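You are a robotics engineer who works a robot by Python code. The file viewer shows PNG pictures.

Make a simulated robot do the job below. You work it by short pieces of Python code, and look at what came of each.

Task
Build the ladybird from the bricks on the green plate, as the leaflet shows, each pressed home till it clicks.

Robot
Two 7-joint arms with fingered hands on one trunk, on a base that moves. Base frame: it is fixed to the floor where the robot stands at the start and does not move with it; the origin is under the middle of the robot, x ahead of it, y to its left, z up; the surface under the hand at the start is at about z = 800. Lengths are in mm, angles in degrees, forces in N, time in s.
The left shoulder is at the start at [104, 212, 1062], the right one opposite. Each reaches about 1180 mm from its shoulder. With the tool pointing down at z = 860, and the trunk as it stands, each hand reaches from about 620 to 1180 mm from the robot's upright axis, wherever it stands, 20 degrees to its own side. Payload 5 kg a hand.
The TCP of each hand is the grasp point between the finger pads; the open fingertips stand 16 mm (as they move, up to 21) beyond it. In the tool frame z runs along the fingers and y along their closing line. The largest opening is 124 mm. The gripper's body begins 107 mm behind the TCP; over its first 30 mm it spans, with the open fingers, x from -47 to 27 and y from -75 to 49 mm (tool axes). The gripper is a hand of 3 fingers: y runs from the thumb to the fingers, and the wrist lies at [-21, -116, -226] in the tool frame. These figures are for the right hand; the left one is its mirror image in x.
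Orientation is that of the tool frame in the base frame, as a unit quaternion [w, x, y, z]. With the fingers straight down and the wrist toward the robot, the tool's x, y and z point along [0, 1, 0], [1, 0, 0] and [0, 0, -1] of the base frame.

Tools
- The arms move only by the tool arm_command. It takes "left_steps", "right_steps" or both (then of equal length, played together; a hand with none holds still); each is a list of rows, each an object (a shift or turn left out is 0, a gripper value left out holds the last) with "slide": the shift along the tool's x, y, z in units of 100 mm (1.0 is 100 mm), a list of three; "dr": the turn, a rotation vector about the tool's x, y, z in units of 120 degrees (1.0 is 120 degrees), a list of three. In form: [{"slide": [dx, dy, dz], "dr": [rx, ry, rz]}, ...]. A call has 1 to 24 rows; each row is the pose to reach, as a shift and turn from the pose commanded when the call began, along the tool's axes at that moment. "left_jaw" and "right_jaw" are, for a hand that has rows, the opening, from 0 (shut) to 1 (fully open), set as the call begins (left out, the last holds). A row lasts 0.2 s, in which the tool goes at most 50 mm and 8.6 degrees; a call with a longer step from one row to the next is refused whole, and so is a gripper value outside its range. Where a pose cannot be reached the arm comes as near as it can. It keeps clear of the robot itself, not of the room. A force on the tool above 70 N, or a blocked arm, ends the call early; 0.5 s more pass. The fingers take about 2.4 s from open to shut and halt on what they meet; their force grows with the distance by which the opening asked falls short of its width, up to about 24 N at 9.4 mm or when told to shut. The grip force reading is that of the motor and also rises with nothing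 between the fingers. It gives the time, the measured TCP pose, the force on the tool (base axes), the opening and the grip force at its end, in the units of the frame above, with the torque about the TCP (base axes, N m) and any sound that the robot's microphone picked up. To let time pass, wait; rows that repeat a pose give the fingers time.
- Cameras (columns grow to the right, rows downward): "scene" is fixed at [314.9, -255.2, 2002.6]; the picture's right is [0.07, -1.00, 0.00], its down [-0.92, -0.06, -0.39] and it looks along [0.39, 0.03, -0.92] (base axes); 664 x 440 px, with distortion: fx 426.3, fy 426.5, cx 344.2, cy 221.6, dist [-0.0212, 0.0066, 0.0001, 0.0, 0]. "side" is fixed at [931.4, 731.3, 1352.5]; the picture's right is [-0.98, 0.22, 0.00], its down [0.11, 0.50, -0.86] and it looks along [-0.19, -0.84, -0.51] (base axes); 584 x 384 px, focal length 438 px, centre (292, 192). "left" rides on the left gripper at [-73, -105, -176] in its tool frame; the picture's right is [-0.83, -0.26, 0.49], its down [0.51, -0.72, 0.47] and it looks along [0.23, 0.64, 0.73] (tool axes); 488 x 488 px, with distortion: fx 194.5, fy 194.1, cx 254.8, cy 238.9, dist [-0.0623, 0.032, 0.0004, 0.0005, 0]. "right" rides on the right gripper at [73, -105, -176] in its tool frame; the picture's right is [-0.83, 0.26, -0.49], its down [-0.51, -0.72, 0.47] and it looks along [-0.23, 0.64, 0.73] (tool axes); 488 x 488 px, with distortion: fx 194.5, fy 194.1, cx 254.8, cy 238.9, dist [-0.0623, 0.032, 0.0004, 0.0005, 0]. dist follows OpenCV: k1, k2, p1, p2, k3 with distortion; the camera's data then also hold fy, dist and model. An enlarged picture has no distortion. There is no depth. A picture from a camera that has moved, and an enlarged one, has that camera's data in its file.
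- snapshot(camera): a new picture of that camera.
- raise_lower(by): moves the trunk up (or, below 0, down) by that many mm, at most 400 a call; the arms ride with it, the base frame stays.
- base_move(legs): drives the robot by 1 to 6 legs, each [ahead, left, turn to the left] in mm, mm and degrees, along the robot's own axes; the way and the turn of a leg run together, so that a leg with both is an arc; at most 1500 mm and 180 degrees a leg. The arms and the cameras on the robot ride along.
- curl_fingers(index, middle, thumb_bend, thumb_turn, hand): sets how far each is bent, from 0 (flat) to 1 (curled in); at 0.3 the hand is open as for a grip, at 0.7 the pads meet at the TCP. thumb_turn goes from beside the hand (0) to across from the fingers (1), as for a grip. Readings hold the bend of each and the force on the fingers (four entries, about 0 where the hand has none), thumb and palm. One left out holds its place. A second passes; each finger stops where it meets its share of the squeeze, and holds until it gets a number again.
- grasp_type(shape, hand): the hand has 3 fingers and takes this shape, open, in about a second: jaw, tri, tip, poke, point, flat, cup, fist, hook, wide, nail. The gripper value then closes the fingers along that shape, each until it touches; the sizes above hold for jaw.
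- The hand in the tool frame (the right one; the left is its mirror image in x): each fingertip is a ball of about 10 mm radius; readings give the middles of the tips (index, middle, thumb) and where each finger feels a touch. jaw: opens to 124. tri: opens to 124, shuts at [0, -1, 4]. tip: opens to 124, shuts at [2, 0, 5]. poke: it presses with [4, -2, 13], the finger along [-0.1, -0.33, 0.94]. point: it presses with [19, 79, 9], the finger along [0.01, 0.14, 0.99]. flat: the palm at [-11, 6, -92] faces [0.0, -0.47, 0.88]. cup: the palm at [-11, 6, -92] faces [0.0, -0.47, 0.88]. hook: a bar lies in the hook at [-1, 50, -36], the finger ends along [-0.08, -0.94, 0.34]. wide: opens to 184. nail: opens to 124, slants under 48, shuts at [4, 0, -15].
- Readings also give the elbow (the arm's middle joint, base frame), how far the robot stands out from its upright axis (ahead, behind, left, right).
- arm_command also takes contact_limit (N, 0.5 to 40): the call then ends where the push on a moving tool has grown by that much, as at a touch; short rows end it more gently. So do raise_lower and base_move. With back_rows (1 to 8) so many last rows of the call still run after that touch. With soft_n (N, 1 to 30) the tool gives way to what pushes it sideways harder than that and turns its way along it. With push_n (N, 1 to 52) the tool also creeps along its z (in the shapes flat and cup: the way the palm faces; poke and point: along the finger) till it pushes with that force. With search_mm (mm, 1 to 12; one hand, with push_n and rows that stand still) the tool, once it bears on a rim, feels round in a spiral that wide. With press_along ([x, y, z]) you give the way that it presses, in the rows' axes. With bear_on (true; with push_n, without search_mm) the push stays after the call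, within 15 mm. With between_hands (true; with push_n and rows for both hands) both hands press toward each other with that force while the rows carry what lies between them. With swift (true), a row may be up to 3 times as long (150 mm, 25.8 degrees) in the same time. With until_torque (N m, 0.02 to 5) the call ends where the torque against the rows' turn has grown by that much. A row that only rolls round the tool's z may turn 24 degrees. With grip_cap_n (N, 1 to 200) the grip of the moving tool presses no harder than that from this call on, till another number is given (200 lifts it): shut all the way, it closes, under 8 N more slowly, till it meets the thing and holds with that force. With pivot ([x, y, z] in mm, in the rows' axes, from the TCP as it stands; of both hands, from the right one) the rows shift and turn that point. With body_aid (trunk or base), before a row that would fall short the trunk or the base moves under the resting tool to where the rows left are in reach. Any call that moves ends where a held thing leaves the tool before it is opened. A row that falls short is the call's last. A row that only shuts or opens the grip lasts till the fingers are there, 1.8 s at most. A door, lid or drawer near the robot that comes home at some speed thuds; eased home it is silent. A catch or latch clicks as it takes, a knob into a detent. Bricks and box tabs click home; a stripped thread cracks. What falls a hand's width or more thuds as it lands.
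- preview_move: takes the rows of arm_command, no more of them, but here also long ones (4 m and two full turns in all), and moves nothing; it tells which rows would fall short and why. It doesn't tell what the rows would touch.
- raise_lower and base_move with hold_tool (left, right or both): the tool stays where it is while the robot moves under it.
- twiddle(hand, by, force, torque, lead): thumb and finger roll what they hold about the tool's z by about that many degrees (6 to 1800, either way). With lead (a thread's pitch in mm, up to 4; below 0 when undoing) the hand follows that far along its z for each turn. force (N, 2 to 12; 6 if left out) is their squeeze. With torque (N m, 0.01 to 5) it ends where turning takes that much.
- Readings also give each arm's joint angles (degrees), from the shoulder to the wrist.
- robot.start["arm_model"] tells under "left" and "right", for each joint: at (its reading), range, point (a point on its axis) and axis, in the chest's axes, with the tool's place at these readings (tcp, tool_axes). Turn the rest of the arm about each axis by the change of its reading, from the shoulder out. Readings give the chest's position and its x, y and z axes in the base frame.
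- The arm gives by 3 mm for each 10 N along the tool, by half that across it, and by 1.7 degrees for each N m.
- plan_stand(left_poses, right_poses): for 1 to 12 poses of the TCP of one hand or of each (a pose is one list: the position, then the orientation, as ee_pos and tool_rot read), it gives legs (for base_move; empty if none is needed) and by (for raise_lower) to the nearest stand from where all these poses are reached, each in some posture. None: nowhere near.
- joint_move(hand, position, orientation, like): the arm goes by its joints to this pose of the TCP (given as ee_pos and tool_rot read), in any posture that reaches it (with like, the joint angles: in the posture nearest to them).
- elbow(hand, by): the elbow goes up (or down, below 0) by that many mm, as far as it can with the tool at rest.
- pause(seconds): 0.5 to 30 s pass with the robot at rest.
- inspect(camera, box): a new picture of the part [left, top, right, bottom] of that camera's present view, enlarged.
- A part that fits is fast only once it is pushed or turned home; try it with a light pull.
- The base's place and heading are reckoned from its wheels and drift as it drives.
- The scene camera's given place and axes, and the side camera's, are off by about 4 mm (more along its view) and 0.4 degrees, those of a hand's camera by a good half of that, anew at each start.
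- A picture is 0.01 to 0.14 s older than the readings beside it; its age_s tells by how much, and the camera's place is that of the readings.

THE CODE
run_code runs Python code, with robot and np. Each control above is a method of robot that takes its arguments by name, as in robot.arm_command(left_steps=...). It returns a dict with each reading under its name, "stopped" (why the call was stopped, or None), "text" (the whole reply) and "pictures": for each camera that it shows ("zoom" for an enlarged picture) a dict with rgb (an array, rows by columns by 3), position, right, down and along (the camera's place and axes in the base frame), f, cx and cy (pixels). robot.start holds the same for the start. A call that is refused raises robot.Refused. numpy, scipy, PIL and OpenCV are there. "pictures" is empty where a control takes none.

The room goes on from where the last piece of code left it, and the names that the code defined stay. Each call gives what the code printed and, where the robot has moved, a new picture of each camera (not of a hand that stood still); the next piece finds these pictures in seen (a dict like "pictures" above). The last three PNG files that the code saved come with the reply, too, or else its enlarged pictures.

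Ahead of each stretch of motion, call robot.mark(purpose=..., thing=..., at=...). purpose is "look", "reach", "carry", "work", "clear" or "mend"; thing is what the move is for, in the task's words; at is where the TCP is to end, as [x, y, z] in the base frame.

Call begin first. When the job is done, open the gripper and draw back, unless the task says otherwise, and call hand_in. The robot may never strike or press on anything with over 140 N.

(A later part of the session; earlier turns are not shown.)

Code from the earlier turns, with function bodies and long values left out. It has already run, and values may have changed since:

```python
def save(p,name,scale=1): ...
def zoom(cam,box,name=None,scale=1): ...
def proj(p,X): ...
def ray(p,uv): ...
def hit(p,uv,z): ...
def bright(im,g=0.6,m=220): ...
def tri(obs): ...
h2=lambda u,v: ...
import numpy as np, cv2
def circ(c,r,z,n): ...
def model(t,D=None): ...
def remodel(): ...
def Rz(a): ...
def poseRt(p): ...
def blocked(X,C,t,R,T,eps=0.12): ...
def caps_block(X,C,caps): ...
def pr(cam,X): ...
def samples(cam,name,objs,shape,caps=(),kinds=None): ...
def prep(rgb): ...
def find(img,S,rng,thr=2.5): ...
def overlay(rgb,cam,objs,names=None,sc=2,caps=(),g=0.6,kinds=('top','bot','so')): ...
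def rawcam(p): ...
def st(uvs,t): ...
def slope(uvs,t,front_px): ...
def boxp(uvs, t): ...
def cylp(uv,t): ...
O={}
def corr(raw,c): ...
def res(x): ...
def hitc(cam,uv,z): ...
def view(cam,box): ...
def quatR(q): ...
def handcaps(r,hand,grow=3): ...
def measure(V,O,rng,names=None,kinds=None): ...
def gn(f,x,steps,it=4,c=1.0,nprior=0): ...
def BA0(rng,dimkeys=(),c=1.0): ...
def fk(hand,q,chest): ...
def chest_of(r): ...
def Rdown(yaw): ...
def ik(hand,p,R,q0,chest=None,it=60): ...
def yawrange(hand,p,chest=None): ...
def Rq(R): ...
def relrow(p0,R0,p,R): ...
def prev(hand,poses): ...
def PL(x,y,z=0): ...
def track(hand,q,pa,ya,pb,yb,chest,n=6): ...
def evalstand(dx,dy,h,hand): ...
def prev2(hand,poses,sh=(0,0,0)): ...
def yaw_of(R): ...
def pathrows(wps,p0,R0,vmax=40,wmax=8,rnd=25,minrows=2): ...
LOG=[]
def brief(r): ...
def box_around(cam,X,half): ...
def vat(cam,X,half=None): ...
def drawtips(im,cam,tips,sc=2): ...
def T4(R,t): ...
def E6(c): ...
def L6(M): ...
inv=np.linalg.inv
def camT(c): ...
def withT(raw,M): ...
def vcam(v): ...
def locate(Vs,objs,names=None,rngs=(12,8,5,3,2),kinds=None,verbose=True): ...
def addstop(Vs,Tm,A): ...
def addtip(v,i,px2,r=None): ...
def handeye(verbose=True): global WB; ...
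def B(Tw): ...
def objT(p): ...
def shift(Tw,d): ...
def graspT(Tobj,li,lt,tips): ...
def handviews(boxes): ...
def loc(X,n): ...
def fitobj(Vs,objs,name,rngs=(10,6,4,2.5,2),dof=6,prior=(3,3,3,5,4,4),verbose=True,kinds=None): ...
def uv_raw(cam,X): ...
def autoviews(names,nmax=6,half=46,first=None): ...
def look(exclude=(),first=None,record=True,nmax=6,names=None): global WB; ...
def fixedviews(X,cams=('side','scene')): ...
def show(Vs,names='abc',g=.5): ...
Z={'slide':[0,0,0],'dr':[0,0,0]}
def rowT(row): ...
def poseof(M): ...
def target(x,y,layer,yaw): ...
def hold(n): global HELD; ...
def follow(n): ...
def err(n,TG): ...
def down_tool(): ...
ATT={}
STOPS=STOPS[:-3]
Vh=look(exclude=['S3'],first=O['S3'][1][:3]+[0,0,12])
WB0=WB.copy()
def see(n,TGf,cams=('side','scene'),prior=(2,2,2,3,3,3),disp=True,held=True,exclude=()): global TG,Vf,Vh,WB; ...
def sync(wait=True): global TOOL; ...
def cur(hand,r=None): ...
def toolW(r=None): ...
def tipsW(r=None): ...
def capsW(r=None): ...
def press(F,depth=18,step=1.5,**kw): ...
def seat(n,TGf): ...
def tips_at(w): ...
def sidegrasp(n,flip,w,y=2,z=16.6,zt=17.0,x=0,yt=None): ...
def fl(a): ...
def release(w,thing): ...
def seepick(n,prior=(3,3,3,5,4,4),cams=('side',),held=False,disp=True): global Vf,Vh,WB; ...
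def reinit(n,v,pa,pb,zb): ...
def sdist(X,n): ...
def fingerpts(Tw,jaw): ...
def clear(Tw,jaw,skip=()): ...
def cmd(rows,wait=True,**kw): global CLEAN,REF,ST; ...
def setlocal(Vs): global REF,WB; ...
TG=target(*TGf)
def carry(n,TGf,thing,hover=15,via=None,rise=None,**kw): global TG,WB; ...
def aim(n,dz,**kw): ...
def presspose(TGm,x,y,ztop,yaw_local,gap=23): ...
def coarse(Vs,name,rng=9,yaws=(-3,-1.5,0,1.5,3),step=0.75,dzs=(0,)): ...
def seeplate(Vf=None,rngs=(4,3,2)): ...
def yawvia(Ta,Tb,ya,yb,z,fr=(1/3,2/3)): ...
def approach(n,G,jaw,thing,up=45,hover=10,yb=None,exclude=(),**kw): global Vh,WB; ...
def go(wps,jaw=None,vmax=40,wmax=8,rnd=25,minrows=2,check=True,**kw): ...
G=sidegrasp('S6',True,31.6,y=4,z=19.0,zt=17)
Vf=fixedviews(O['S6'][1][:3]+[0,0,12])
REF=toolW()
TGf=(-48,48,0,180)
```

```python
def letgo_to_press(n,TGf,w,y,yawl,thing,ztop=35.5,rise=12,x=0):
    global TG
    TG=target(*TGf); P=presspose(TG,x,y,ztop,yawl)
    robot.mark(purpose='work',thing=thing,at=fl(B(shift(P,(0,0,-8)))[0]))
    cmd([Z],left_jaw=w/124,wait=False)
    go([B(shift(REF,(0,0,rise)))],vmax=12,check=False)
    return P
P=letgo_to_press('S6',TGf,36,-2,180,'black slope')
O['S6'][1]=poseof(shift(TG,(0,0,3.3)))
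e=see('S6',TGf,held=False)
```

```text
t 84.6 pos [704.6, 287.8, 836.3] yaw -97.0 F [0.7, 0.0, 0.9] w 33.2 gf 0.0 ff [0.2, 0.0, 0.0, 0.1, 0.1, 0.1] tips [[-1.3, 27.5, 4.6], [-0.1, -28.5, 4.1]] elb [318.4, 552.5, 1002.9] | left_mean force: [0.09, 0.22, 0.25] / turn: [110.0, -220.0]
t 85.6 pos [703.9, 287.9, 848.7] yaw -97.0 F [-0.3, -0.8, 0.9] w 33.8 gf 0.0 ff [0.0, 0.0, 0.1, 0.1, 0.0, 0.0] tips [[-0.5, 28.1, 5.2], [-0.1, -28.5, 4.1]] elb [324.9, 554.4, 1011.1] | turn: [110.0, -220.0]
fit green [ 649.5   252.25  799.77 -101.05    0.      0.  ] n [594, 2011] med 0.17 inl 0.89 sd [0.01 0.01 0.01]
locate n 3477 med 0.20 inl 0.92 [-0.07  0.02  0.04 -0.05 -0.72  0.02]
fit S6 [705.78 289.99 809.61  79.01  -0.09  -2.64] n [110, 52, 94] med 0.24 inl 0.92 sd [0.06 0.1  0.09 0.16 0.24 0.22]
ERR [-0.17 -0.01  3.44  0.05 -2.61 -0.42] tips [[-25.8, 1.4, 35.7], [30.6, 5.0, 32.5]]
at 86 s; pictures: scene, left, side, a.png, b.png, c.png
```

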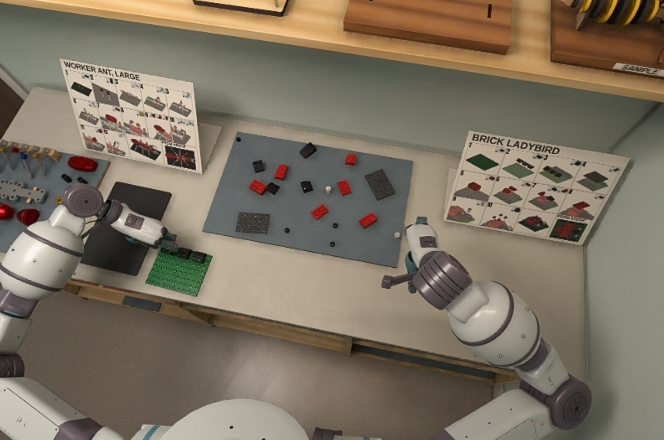

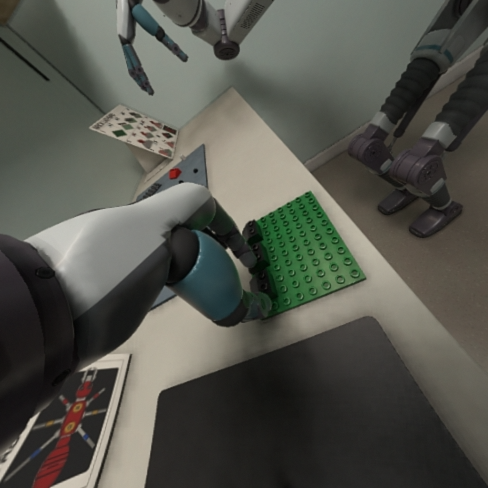

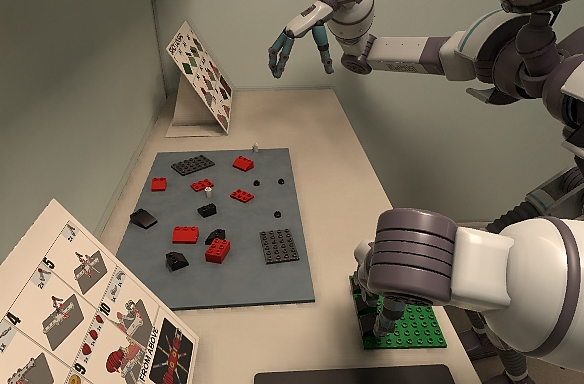

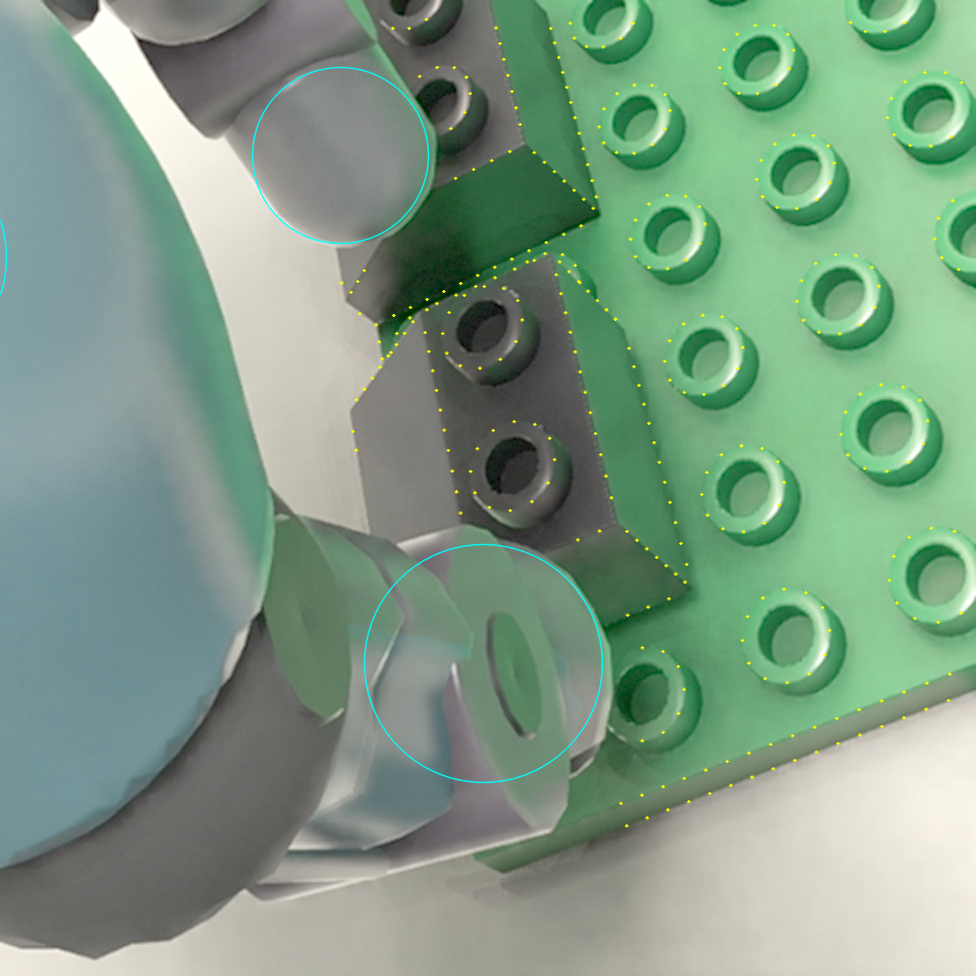

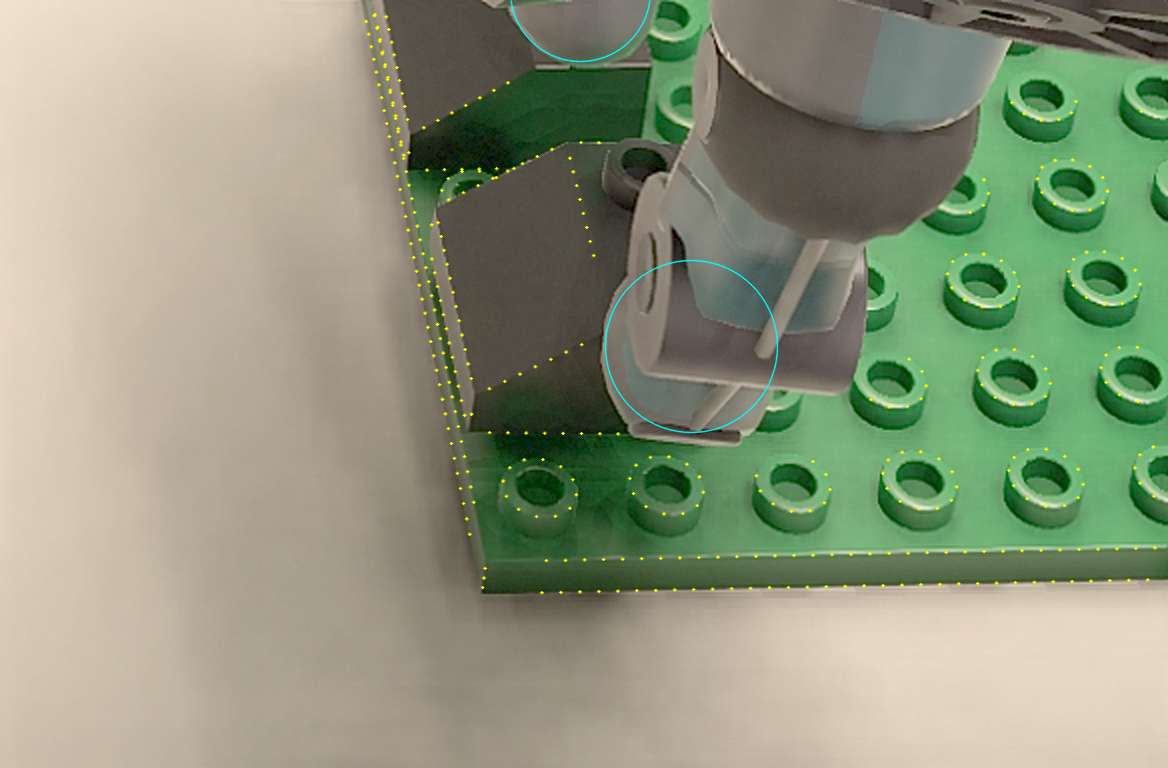

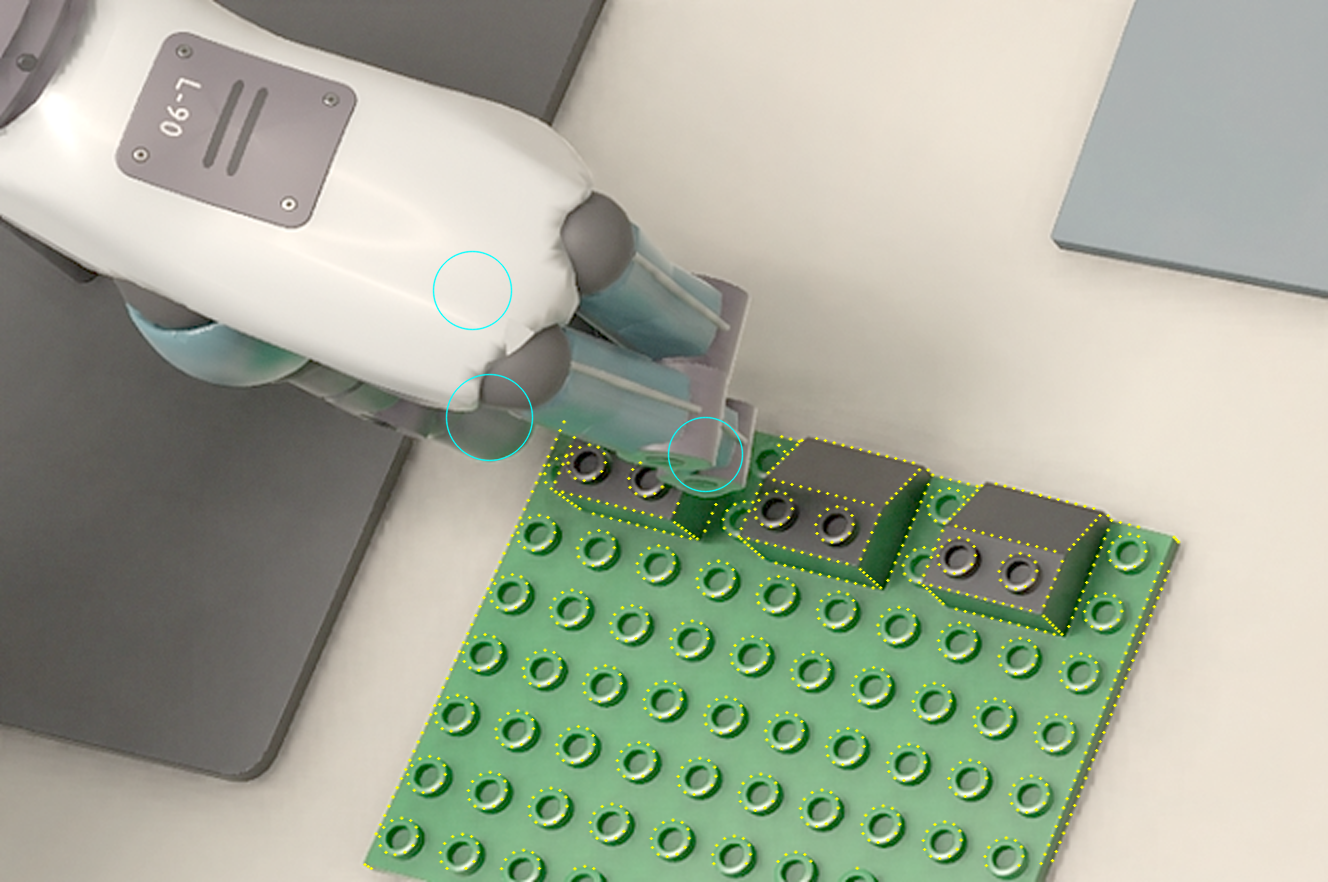

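```python
P=presspose(TG,0,-2,36.5,180)
go([B(P)],jaw=2/124,vmax=3,minrows=6,check=False)
print('tips',loc(tipsW(),'S6')[[0,2]].round(1).tolist())
r=press(36,depth=34,step=2)
O['S6'][1]=poseof(TG)
e=see('S6',TGf,held=False)
```

```text
t 87.3 pos [710.6, 284.2, 848.6] yaw -95.5 F [0.8, -0.2, 0.4] w 0.0 gf 3.6 ff [0.0, 0.1, 0.1, 0.0, 0.0, 0.1] tips [[-4.0, 7.3, 6.1], [0.3, -9.9, 3.7]] elb [332.1, 547.4, 1007.9] | turn: [110.0, -220.0]
tips [[-9.4, -0.7, 31.9], [8.1, -3.4, 33.7]]
t 93.0 pos [713.9, 286.3, 841.3] yaw -95.3 F [0.4, 0.4, 1.1] w 0.0 gf 4.8 ff [0.1, 0.0, 0.1, 0.0, 0.0, 0.1] tips [[-3.6, 3.6, 5.0], [0.9, -10.7, 4.3]] elb [332.3, 548.0, 1003.3] STOPPED:stopped in row 14 (left hand): force | turn: [110.0, -220.0]
fit green [ 648.52  252.16  799.77 -100.91    0.      0.  ] n [779, 2028] med 0.15 inl 0.90 sd [0.01 0.01 0.01]
locate n 3535 med 0.23 inl 0.88 [-0.01 -0.04  0.05 -0.75  1.3  -0.29]
fit S6 [704.72 290.11 806.24  79.09  -0.14  -0.51] n [85, 53, 101] med 0.19 inl 0.92 sd [0.05 0.08 0.08 0.15 0.23 0.21]
ERR [-0.1   0.    0.07  0.   -0.53  0.04] tips [[-3.4, -2.3, 28.7], [11.3, -5.4, 29.2]]
at 93 s; pictures: scene, left, side, a.png, b.png, c.png
```

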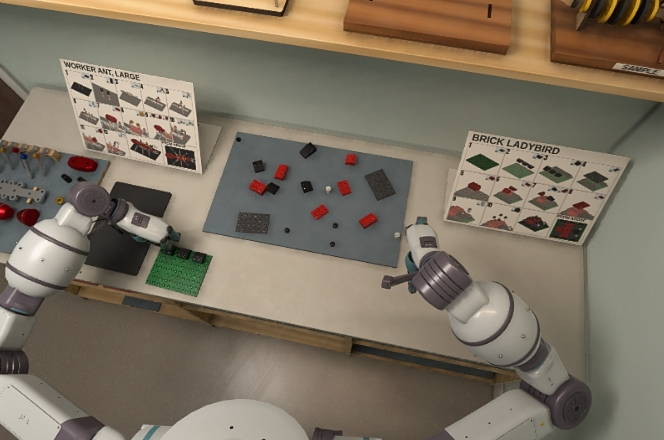

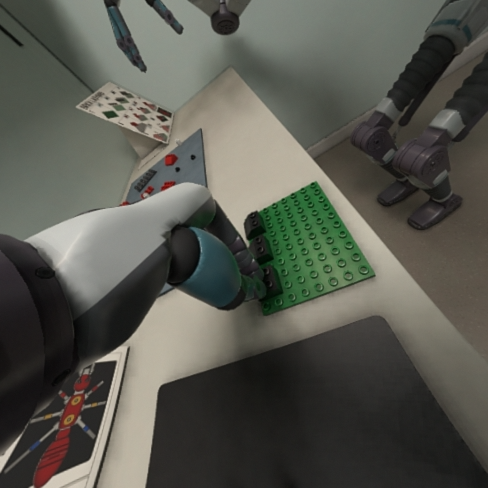

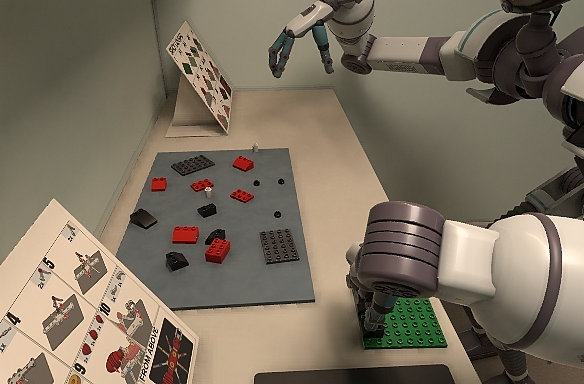

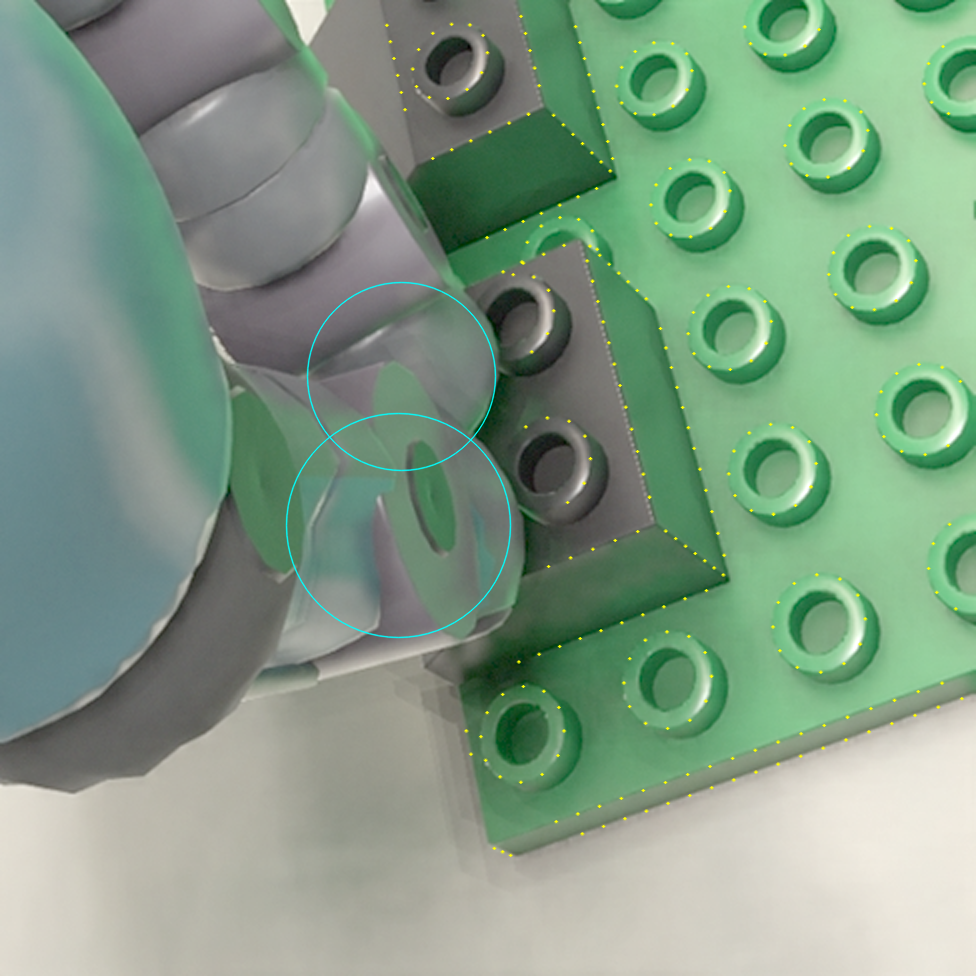

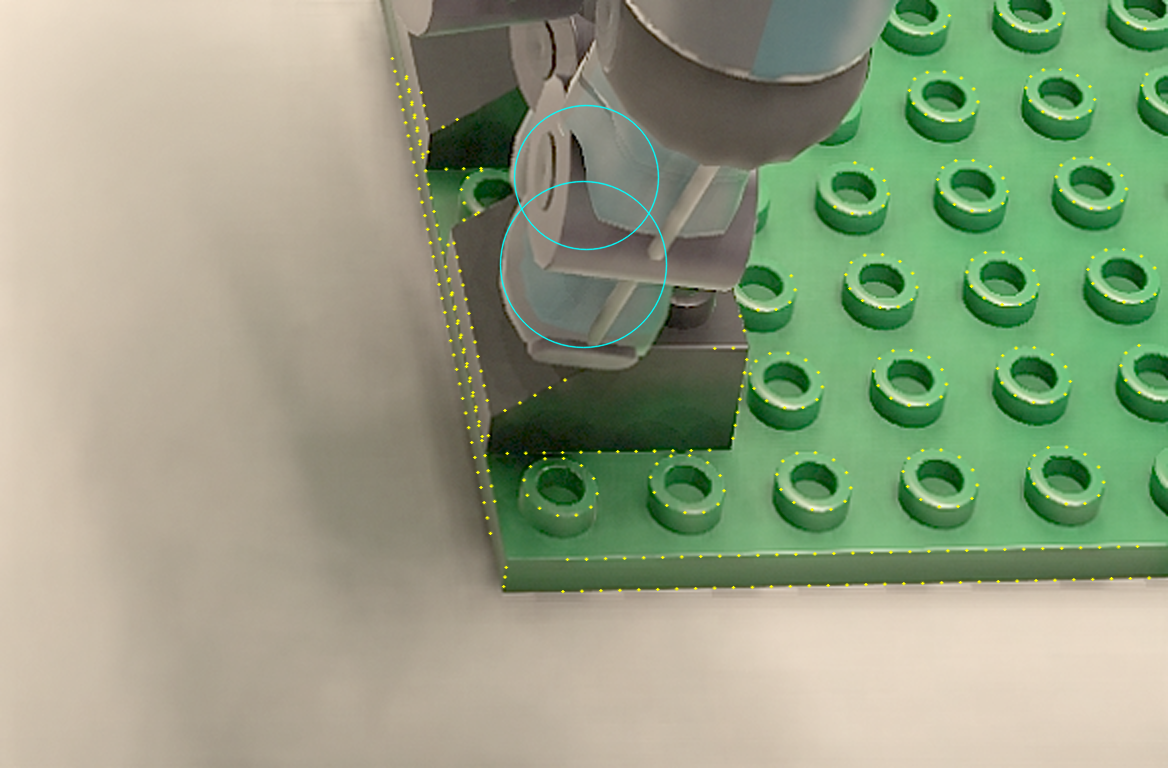

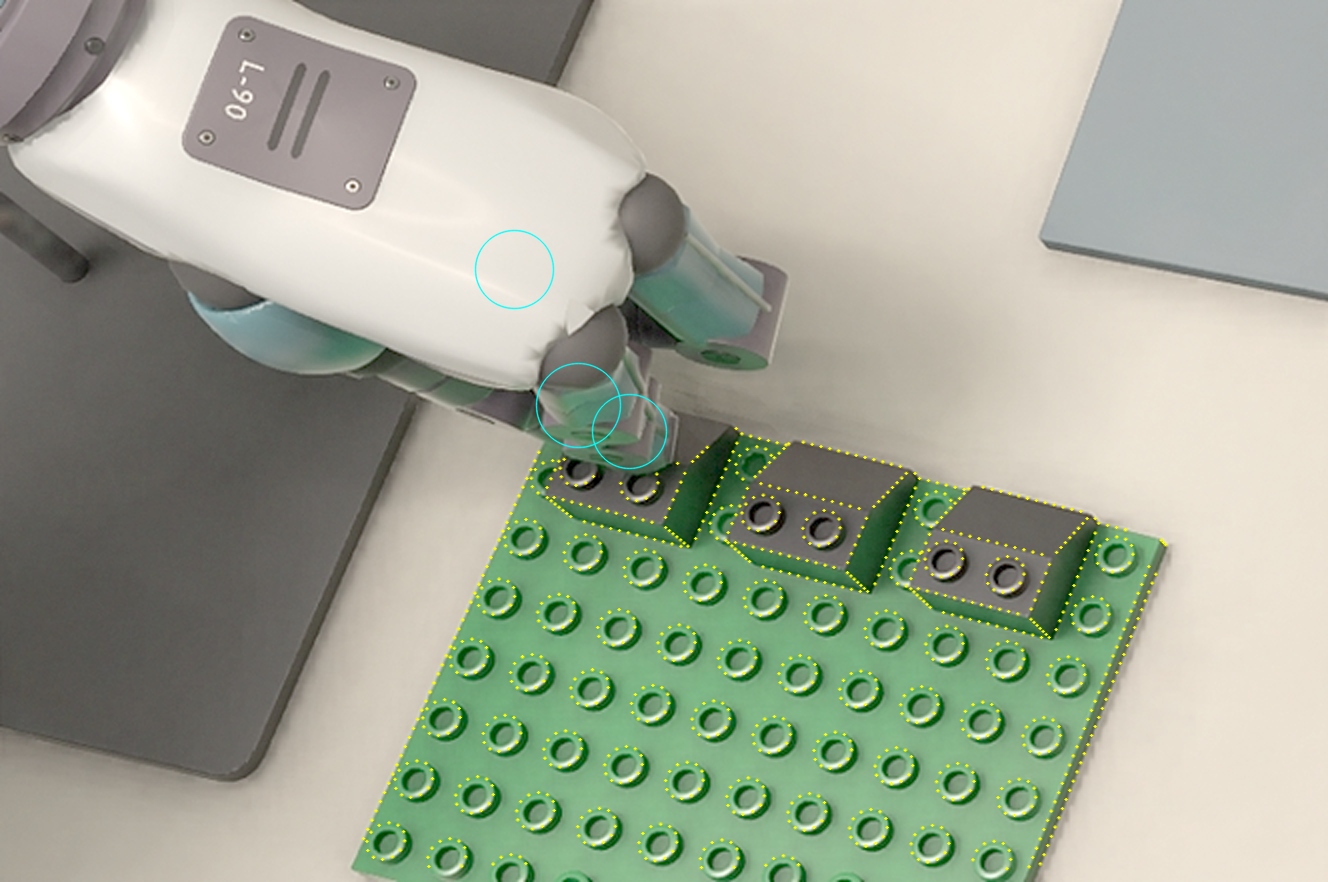

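```python
for n,tg in [('S2',(0,48,0,180)),('S3',(48,48,0,180)),('S6',(-48,48,0,180))]:
    p0=O[n][1].copy(); fitobj(Vh+Vf,O,n,rngs=(3,2,2),prior=(2,2,2,3,3,3)); print(n,err(n,target(*tg))); 
    if n!='S6': O[n][1]=p0
for l in LOG:
    if 66<l['t']<76 or 40<l['t']<47: print(brief(l)[:330])
```

```text
fit S2 [695.6  242.91 806.06  79.06  -0.25   0.28] n [64, 120, 16, 156] med 0.17 inl 0.93 sd [0.05 0.08 0.07 0.14 0.2  0.17]
S2 [-0.18  0.03 -0.1  -0.03  0.22  0.3 ]
fit S3 [686.53 195.77 806.18  79.04  -0.11  -0.58] n [147, 156] med 0.15 inl 0.95 sd [0.05 0.09 0.07 0.17 0.22 0.18]
S3 [-0.18  0.01  0.02 -0.05 -0.59 -0.  ]
fit S6 [704.72 290.11 806.24  79.11  -0.14  -0.53] n [84, 55, 101] med 0.20 inl 0.92 sd [0.05 0.08 0.08 0.15 0.23 0.21]
S6 [-0.1   0.    0.07  0.02 -0.55  0.04]
t 40.2 pos [689.6, 195.6, 826.7] yaw -95.2 F [0.0, 0.4, -0.1] w 34.3 gf 0.1 ff [0.1, 0.0, 0.1, 0.0, 0.0, 0.1] tips [[-0.9, 27.1, 4.2], [-0.1, -28.5, 5.1]] elb [347.3, 536.3, 994.0] | left_mean force: [-0.11, 0.05, 1.39] / left joints allow a turn about the tool's z of: [130.0, -200.0]
t 41.3 pos [694.6, 193.6, 828.5] yaw -95.6 F [0.1, 0.5, 0.3] w 34.6 gf 0.0 ff [0.1, 0.0, 0.0, 0.1, 0.1, 0.0] tips [[-0.9, 27.1, 4.2], [-0.1, -28.5, 5.1]] elb [348.7, 537.1, 990.8] | left joints allow a turn about the tool's z of: [130.0, -200.0]
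t 42.6 pos [694.7, 193.6, 828.5] yaw -95.6 F [0.7, 0.4, 0.0] w 24.8 gf 18.1 ff [17.2, 0.1, 0.0, 0.0, 17.0, 0.0] tips [[-1.8, 21.9, 5.1], [-0.4, -23.9, 3.9]] elb [348.7, 537.1, 990.8] | left_mean force: [-0.1, -0.01, 0.22] / left_touch: [[-1.5, 16.1, 4.7], -, [-0.3, -16.3, 3.7]] / left joints allow a turn about the tool's z of: [
t 45.3 pos [694.3, 193.0, 827.5] yaw -95.5 F [2.7, 0.7, 4.6] w 25.4 gf 18.0 ff [17.9, 0.1, 0.1, 0.0, 19.7, 0.0] tips [[-1.8, 21.9, 5.1], [1.5, -22.8, 2.9]] elb [348.4, 535.3, 988.2] STOPPED:stopped in row 11 (left hand): the force on the tool changed by as much as was asked; the commanded pose now lies on the row's line, as far 
t 66.8 pos [702.4, 239.7, 836.7] yaw -98.9 F [-0.1, -0.4, -0.2] w 29.2 gf 4.2 ff [3.8, 0.0, 0.0, 0.0, 4.0, 0.1] tips [[-1.8, 21.7, 5.2], [0.7, -24.3, 2.2]] elb [342.0, 543.1, 990.3] | left_touch: [[-1.6, 15.2, 5.1], -, [-0.9, -16.0, 4.6]] / left joints allow a turn about the tool's z of: [120.0, -220.0]
t 67.6 pos [702.9, 241.7, 837.1] yaw -98.9 F [0.7, 0.3, 0.1] w 31.1 gf 0.0 ff [0.2, 0.0, 0.0, 0.0, 0.1, 0.0] tips [[-2.1, 23.3, 5.0], [0.2, -26.9, 3.8]] elb [337.7, 542.4, 989.4] | left_mean force: [0.07, 0.06, -0.34] / left joints allow a turn about the tool's z of: [120.0, -220.0]
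t 68.3 pos [702.9, 241.8, 837.1] yaw -98.9 F [0.3, 0.6, -0.6] w 36.4 gf 0.0 ff [0.4, 0.0, 0.1, 0.1, 0.1, 0.0] tips [[-1.5, 26.3, 5.3], [-0.2, -29.4, 4.6]] elb [337.7, 542.4, 989.4] | left_mean force: [0.02, 0.27, 0.04] / left_touch: [[-4.7, 31.7, 14.6], -, -] / left joints allow a turn about the tool's z of: [120.0, -220.0]
t 69.2 pos [702.0, 241.4, 847.3] yaw -98.9 F [-1.1, 0.2, -0.7] w 36.8 gf 0.2 ff [0.0, 0.0, 0.0, 0.1, 0.0, 0.0] tips [[-0.9, 28.3, 5.5], [-0.2, -29.4, 4.6]] elb [337.8, 542.4, 991.7] | left joints allow a turn about the tool's z of: [120.0, -220.0]
t 70.5 pos [710.5, 240.3, 846.7] yaw -94.6 F [-0.1, -1.0, 0.8] w 11.5 gf 0.1 ff [0.0, 0.1, 0.0, 0.1, 0.2, 0.1] tips [[-2.8, 14.8, 5.2], [-0.3, -15.6, 2.9]] elb [343.9, 538.0, 994.3] | left joints allow a turn about the tool's z of: [120.0, -210.0]
t 74.0 pos [708.5, 237.8, 837.6] yaw -94.5 F [-0.3, -1.3, 0.7] w 0.2 gf 15.0 ff [0.1, 0.0, 0.0, 0.0, 0.0, 0.1] tips [[-4.1, 5.3, 4.8], [0.9, -8.0, 2.7]] elb [343.8, 542.3, 990.3] STOPPED:stopped in row 14 (left hand): the force on the tool changed by as much as was asked; the commanded pose now lies on the row's line, as far alo
at 93 s; pictures: none, as the robot has not moved
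```

```python
Tt=toolW(); tl=loc(tipsW(),'S6')[[0,2]]; print(tl)
d=TG[:3,:3]@np.array([-tl[:,0].mean(),-4.8-tl[:,1].mean(),1.5])
P=shift(Tt,d); c=tipsW()[[0,2]].mean(0)+d
P=T4(np.eye(3),c)@T4(Rz(6),[0,0,0])@T4(np.eye(3),-c)@P
robot.mark(purpose='work',thing='black slope',at=fl(B(P)[0]))
go([B(P)],vmax=4,check=False)
print(loc(tipsW(),'S6')[[0,2]])
r=press(40,depth=30,step=2)
e=see('S6',TGf,held=False,disp=False)
```

```text
[[-3.38 -2.29 28.75]
 [11.29 -5.4  29.17]]
t 94.1 pos [711.8, 280.7, 842.0] yaw -89.5 F [0.6, -0.1, 0.5] w 0.0 gf 3.8 ff [0.0, 0.0, 0.0, 0.0, 0.0, 0.0] tips [[-4.2, 5.1, 4.7], [1.3, -11.1, 5.2]] elb [319.5, 552.6, 1005.9] | turn: [120.0, -210.0]
[[-9.73 -3.5  28.73]
 [ 7.23 -5.71 27.91]]
t 99.7 pos [711.5, 280.3, 816.5] yaw -89.5 F [-2.3, 0.9, 12.5] w 0.0 gf 4.2 ff [0.1, 0.1, 0.0, 0.1, 16.8, 0.0] tips [[-4.2, 5.1, 4.7], [0.6, -11.8, 3.9]] elb [318.1, 552.1, 1000.0] | left_touch: [-, -, [-2.8, -12.6, 13.9]] / turn: [120.0, -210.0] / heard: click
fit green [640.93 243.05 799.77 -96.77   0.     0.  ] n [454, 1754] med 0.28 inl 0.75 sd [0.02 0.02 0.02]
locate n 3518 med 0.47 inl 0.66 [-0.16 -0.15  0.1   1.33  0.24 -1.36]
fit S6 [704.03 290.53 806.1   79.34   2.26   1.09] n [22, 13, 25] med 0.40 inl 0.70 sd [0.36 0.41 0.34 0.64 1.06 1.03]
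ERR [ 6.58 -9.07 -0.07 -3.9   1.35 -2.12] tips [[-9.5, -0.6, 6.5], [8.1, -2.0, 6.5]]
at 105 s; pictures: scene, left, side, 862_zoom.png, 864_zoom.png, 866_zoom.png
```

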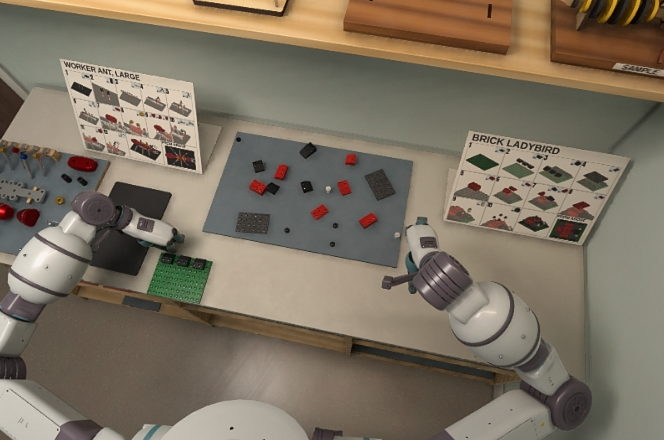

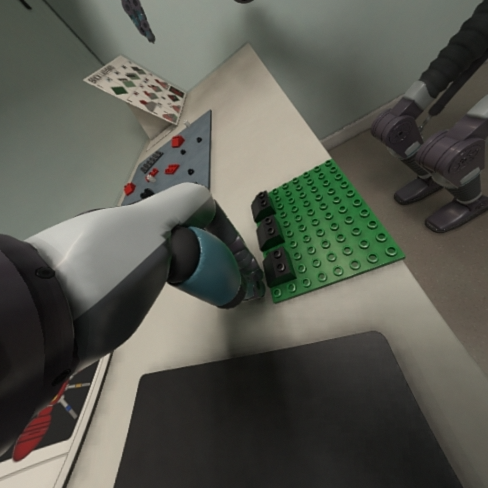

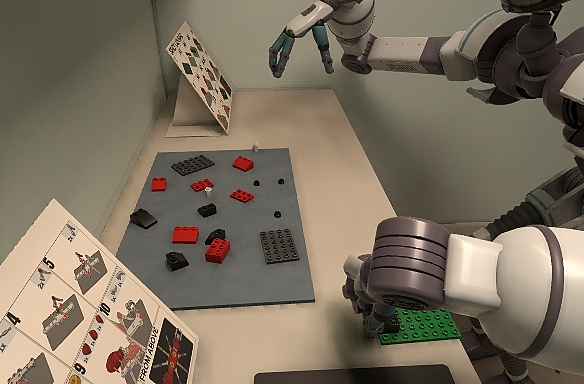

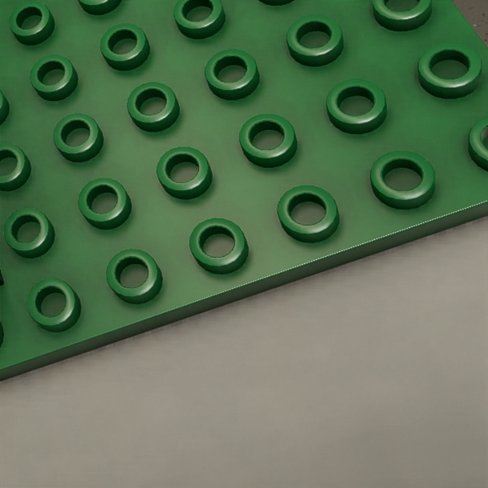

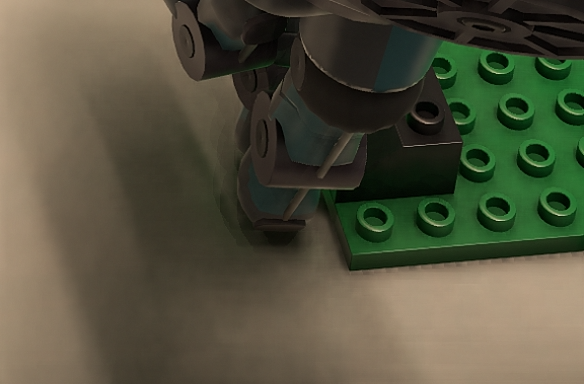

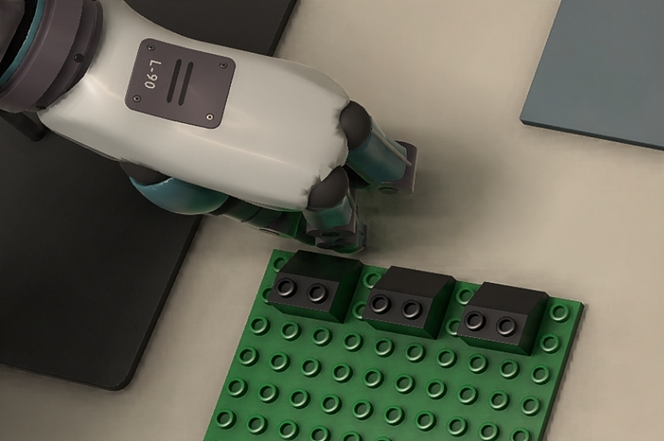

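```python
STOPS.pop()
seat('S6',TGf)
Vf=fixedviews(np.array([630,245,806.]))
for v in Vf: v['caps']=capsW()
O['green'][1]=np.array([632,243,799.77,-95,0,0.])
def reatt():
    Tg=objT(O['green'][1])
    for n,M in ATT.items(): O[n][1]=poseof(Tg@M)
reatt(); print(coarse(Vf,'green',rng=14,yaws=np.arange(-5,5.1,1),step=1)); reatt()
fitobj(Vf,O,'green',dof=3,rngs=(4,3,2)); reatt()
show(Vf)
```

```text
[-7.  2.  0. -2.  0.  0.]
fit green [625.18 244.92 799.77 -96.6    0.     0.  ] n [444, 2051] med 0.15 inl 0.93 sd [0.02 0.01 0.02]
at 107 s; pictures: a.png, b.png
```

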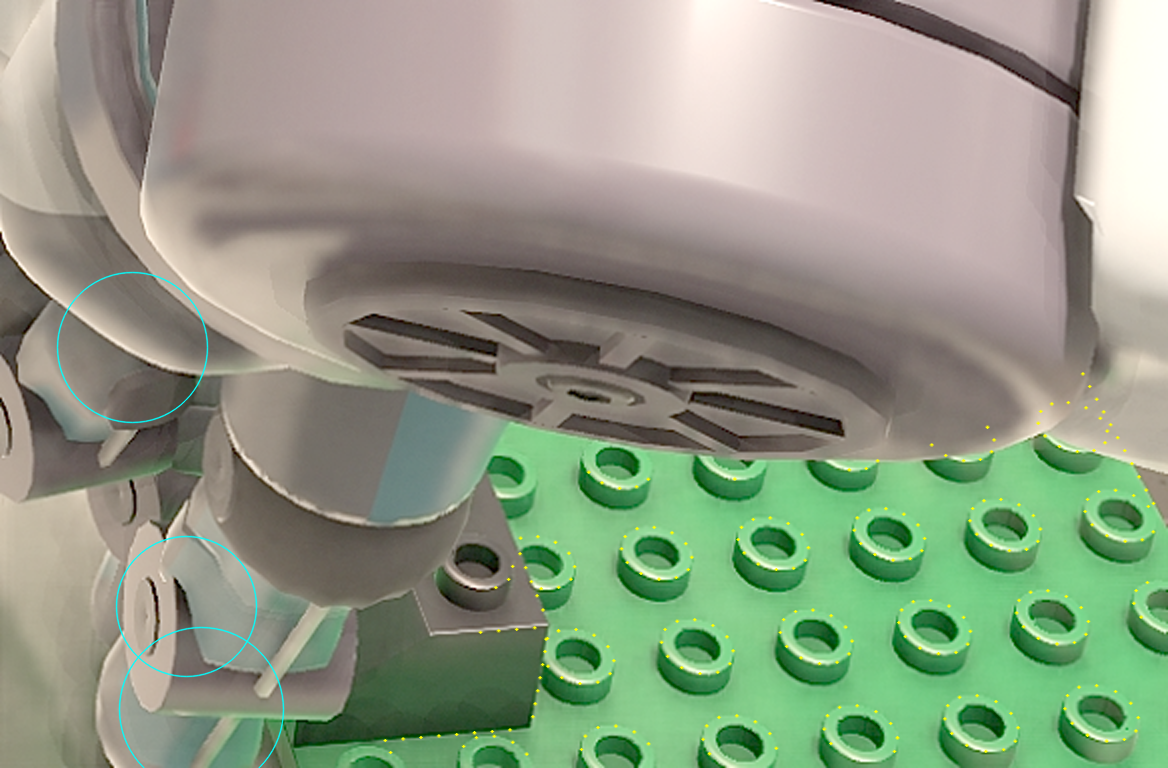

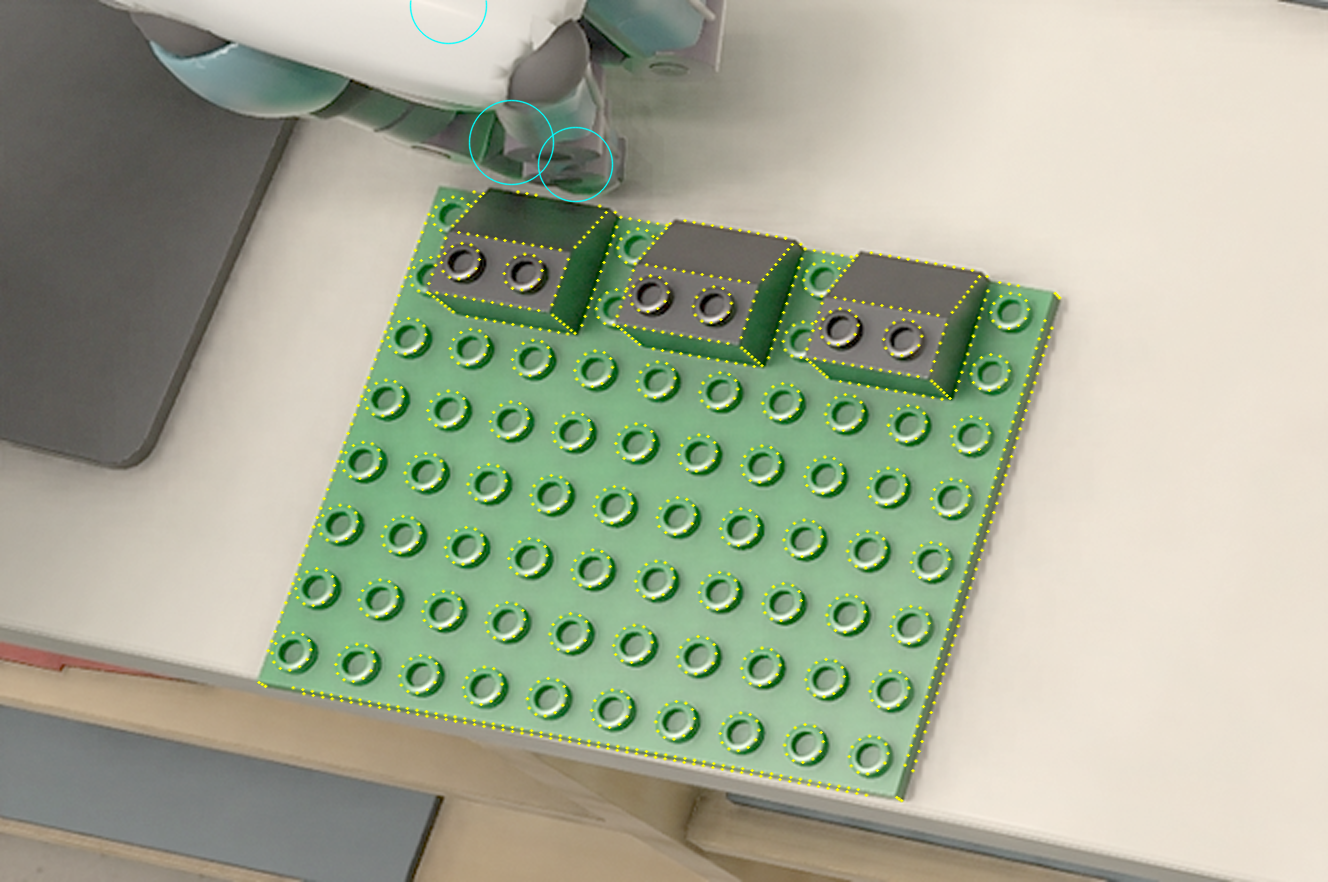

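```python
WB=WB0.copy()
Tg=objT(O['green'][1]); Tp=Tg@T4(np.eye(3),[0,0,6.4])
tipsnow=(np.array([-4.2,5.3,4.8]),np.array([1.0,-11.1,4.5]))
def flatpose(Tp,x,y,z,yawl=0,tips=tipsnow):
    d=Rz(yawl)@[np.linalg.norm(tips[0]-tips[1])/2,0,0]
    return graspT(Tp,np.array([x,y,z])+d,np.array([x,y,z+.7])-d,tips)
A=flatpose(Tp,0,17,17.5)
print(poseof(inv(Tp)@REF)[:3],poseof(inv(Tp)@toolW())[:3],yaw_of(A[:3,:3]))
Tgoal=objT(np.array([649,253.5,799.77+6.4,-99.3,0,0]))
Bp=flatpose(Tgoal,0,32-10.2,17.5)
robot.mark(purpose='mend',thing='green plate',at=fl(B(Bp)[0]))
zt=A[2,3]+30
go([B(shift(REF,(2,0,zt-REF[2,3]))),B(shift(A,(0,0,30))),B(shift(A,(0,0,1)))],vmax=20,rnd=12)
seeplate(); Vh=look(first=O['S2'][1][:3]+[0,0,10]); print(((tipsW()-Tp[:3,3])@Tp[:3,:3])[[0,2]]); show([Vh[0]])
```

```text
[-50.47  80.18   5.26] [-48.61  77.42  10.37] -79.00590426839312
t 109.1 pos [646.6, 234.2, 828.6] yaw -79.2 F [-0.3, 0.4, 0.3] w 0.0 gf 4.6 ff [0.1, 0.0, 0.0, 0.1, 0.1, 0.0] tips [[-4.2, 5.1, 4.7], [0.6, -11.8, 3.9]] elb [265.7, 571.7, 1019.9] | turn: [150.0, -190.0]
fit green [625.15 244.91 799.77 -96.6    0.     0.  ] n [1005, 1643] med 0.16 inl 0.93 sd [0.01 0.01 0.01]
locate n 6159 med 0.32 inl 0.83 [-0.04  0.02  0.02 -0.23 -0.02 -0.98]
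[[ 9.26 17.18 17.4 ]
 [-8.28 16.71 18.56]]
at 113 s; pictures: scene, left, side, a.png
```

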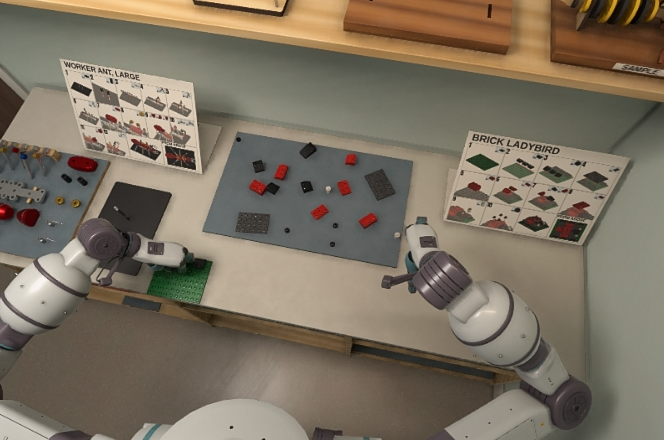

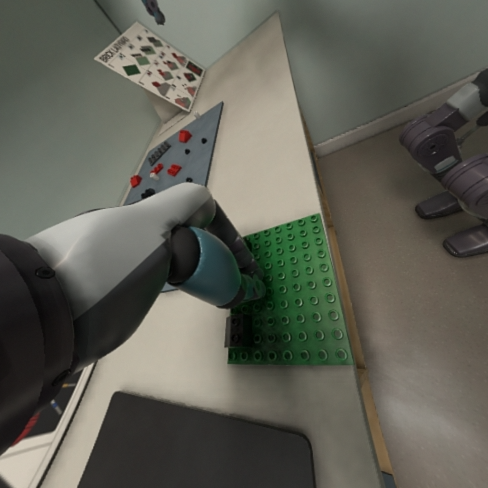

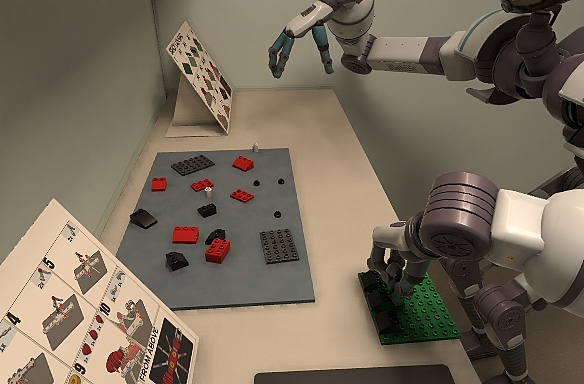

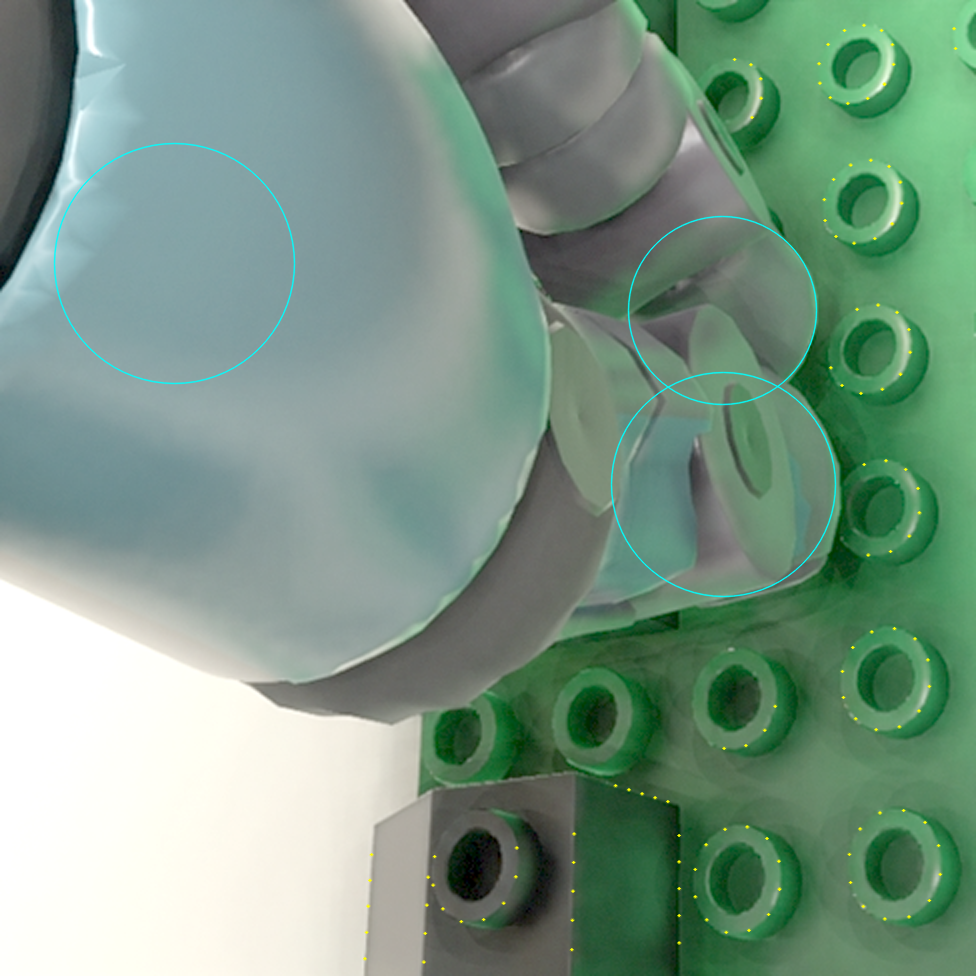

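```python
Bp=flatpose(Tgoal,0,32-9.5,16.8)
A2=flatpose(Tp,0,21,16.8)
go([B(A2),B(Bp)],vmax=7,rnd=3,check=False)
O['green'][1]=np.array([649,253.5,799.77,-99.3,0,0]); reatt()
Vf=seeplate(); show(Vf)
```

```text
t 116.4 pos [674.2, 243.0, 828.8] yaw -81.6 F [0.4, 0.3, -0.4] w 0.0 gf 3.9 ff [0.0, 0.0, 0.0, 0.0, 0.0, 0.1] tips [[-3.9, 5.9, 5.4], [0.6, -11.8, 3.9]] elb [289.6, 563.8, 1015.9] | turn: [140.0, -190.0]
fit green [648.18 249.5  799.77 -97.03   0.     0.  ] n [1037, 1722] med 0.16 inl 0.94 sd [0.01 0.01 0.01]
at 118 s; pictures: scene, left, side, a.png, b.png
```

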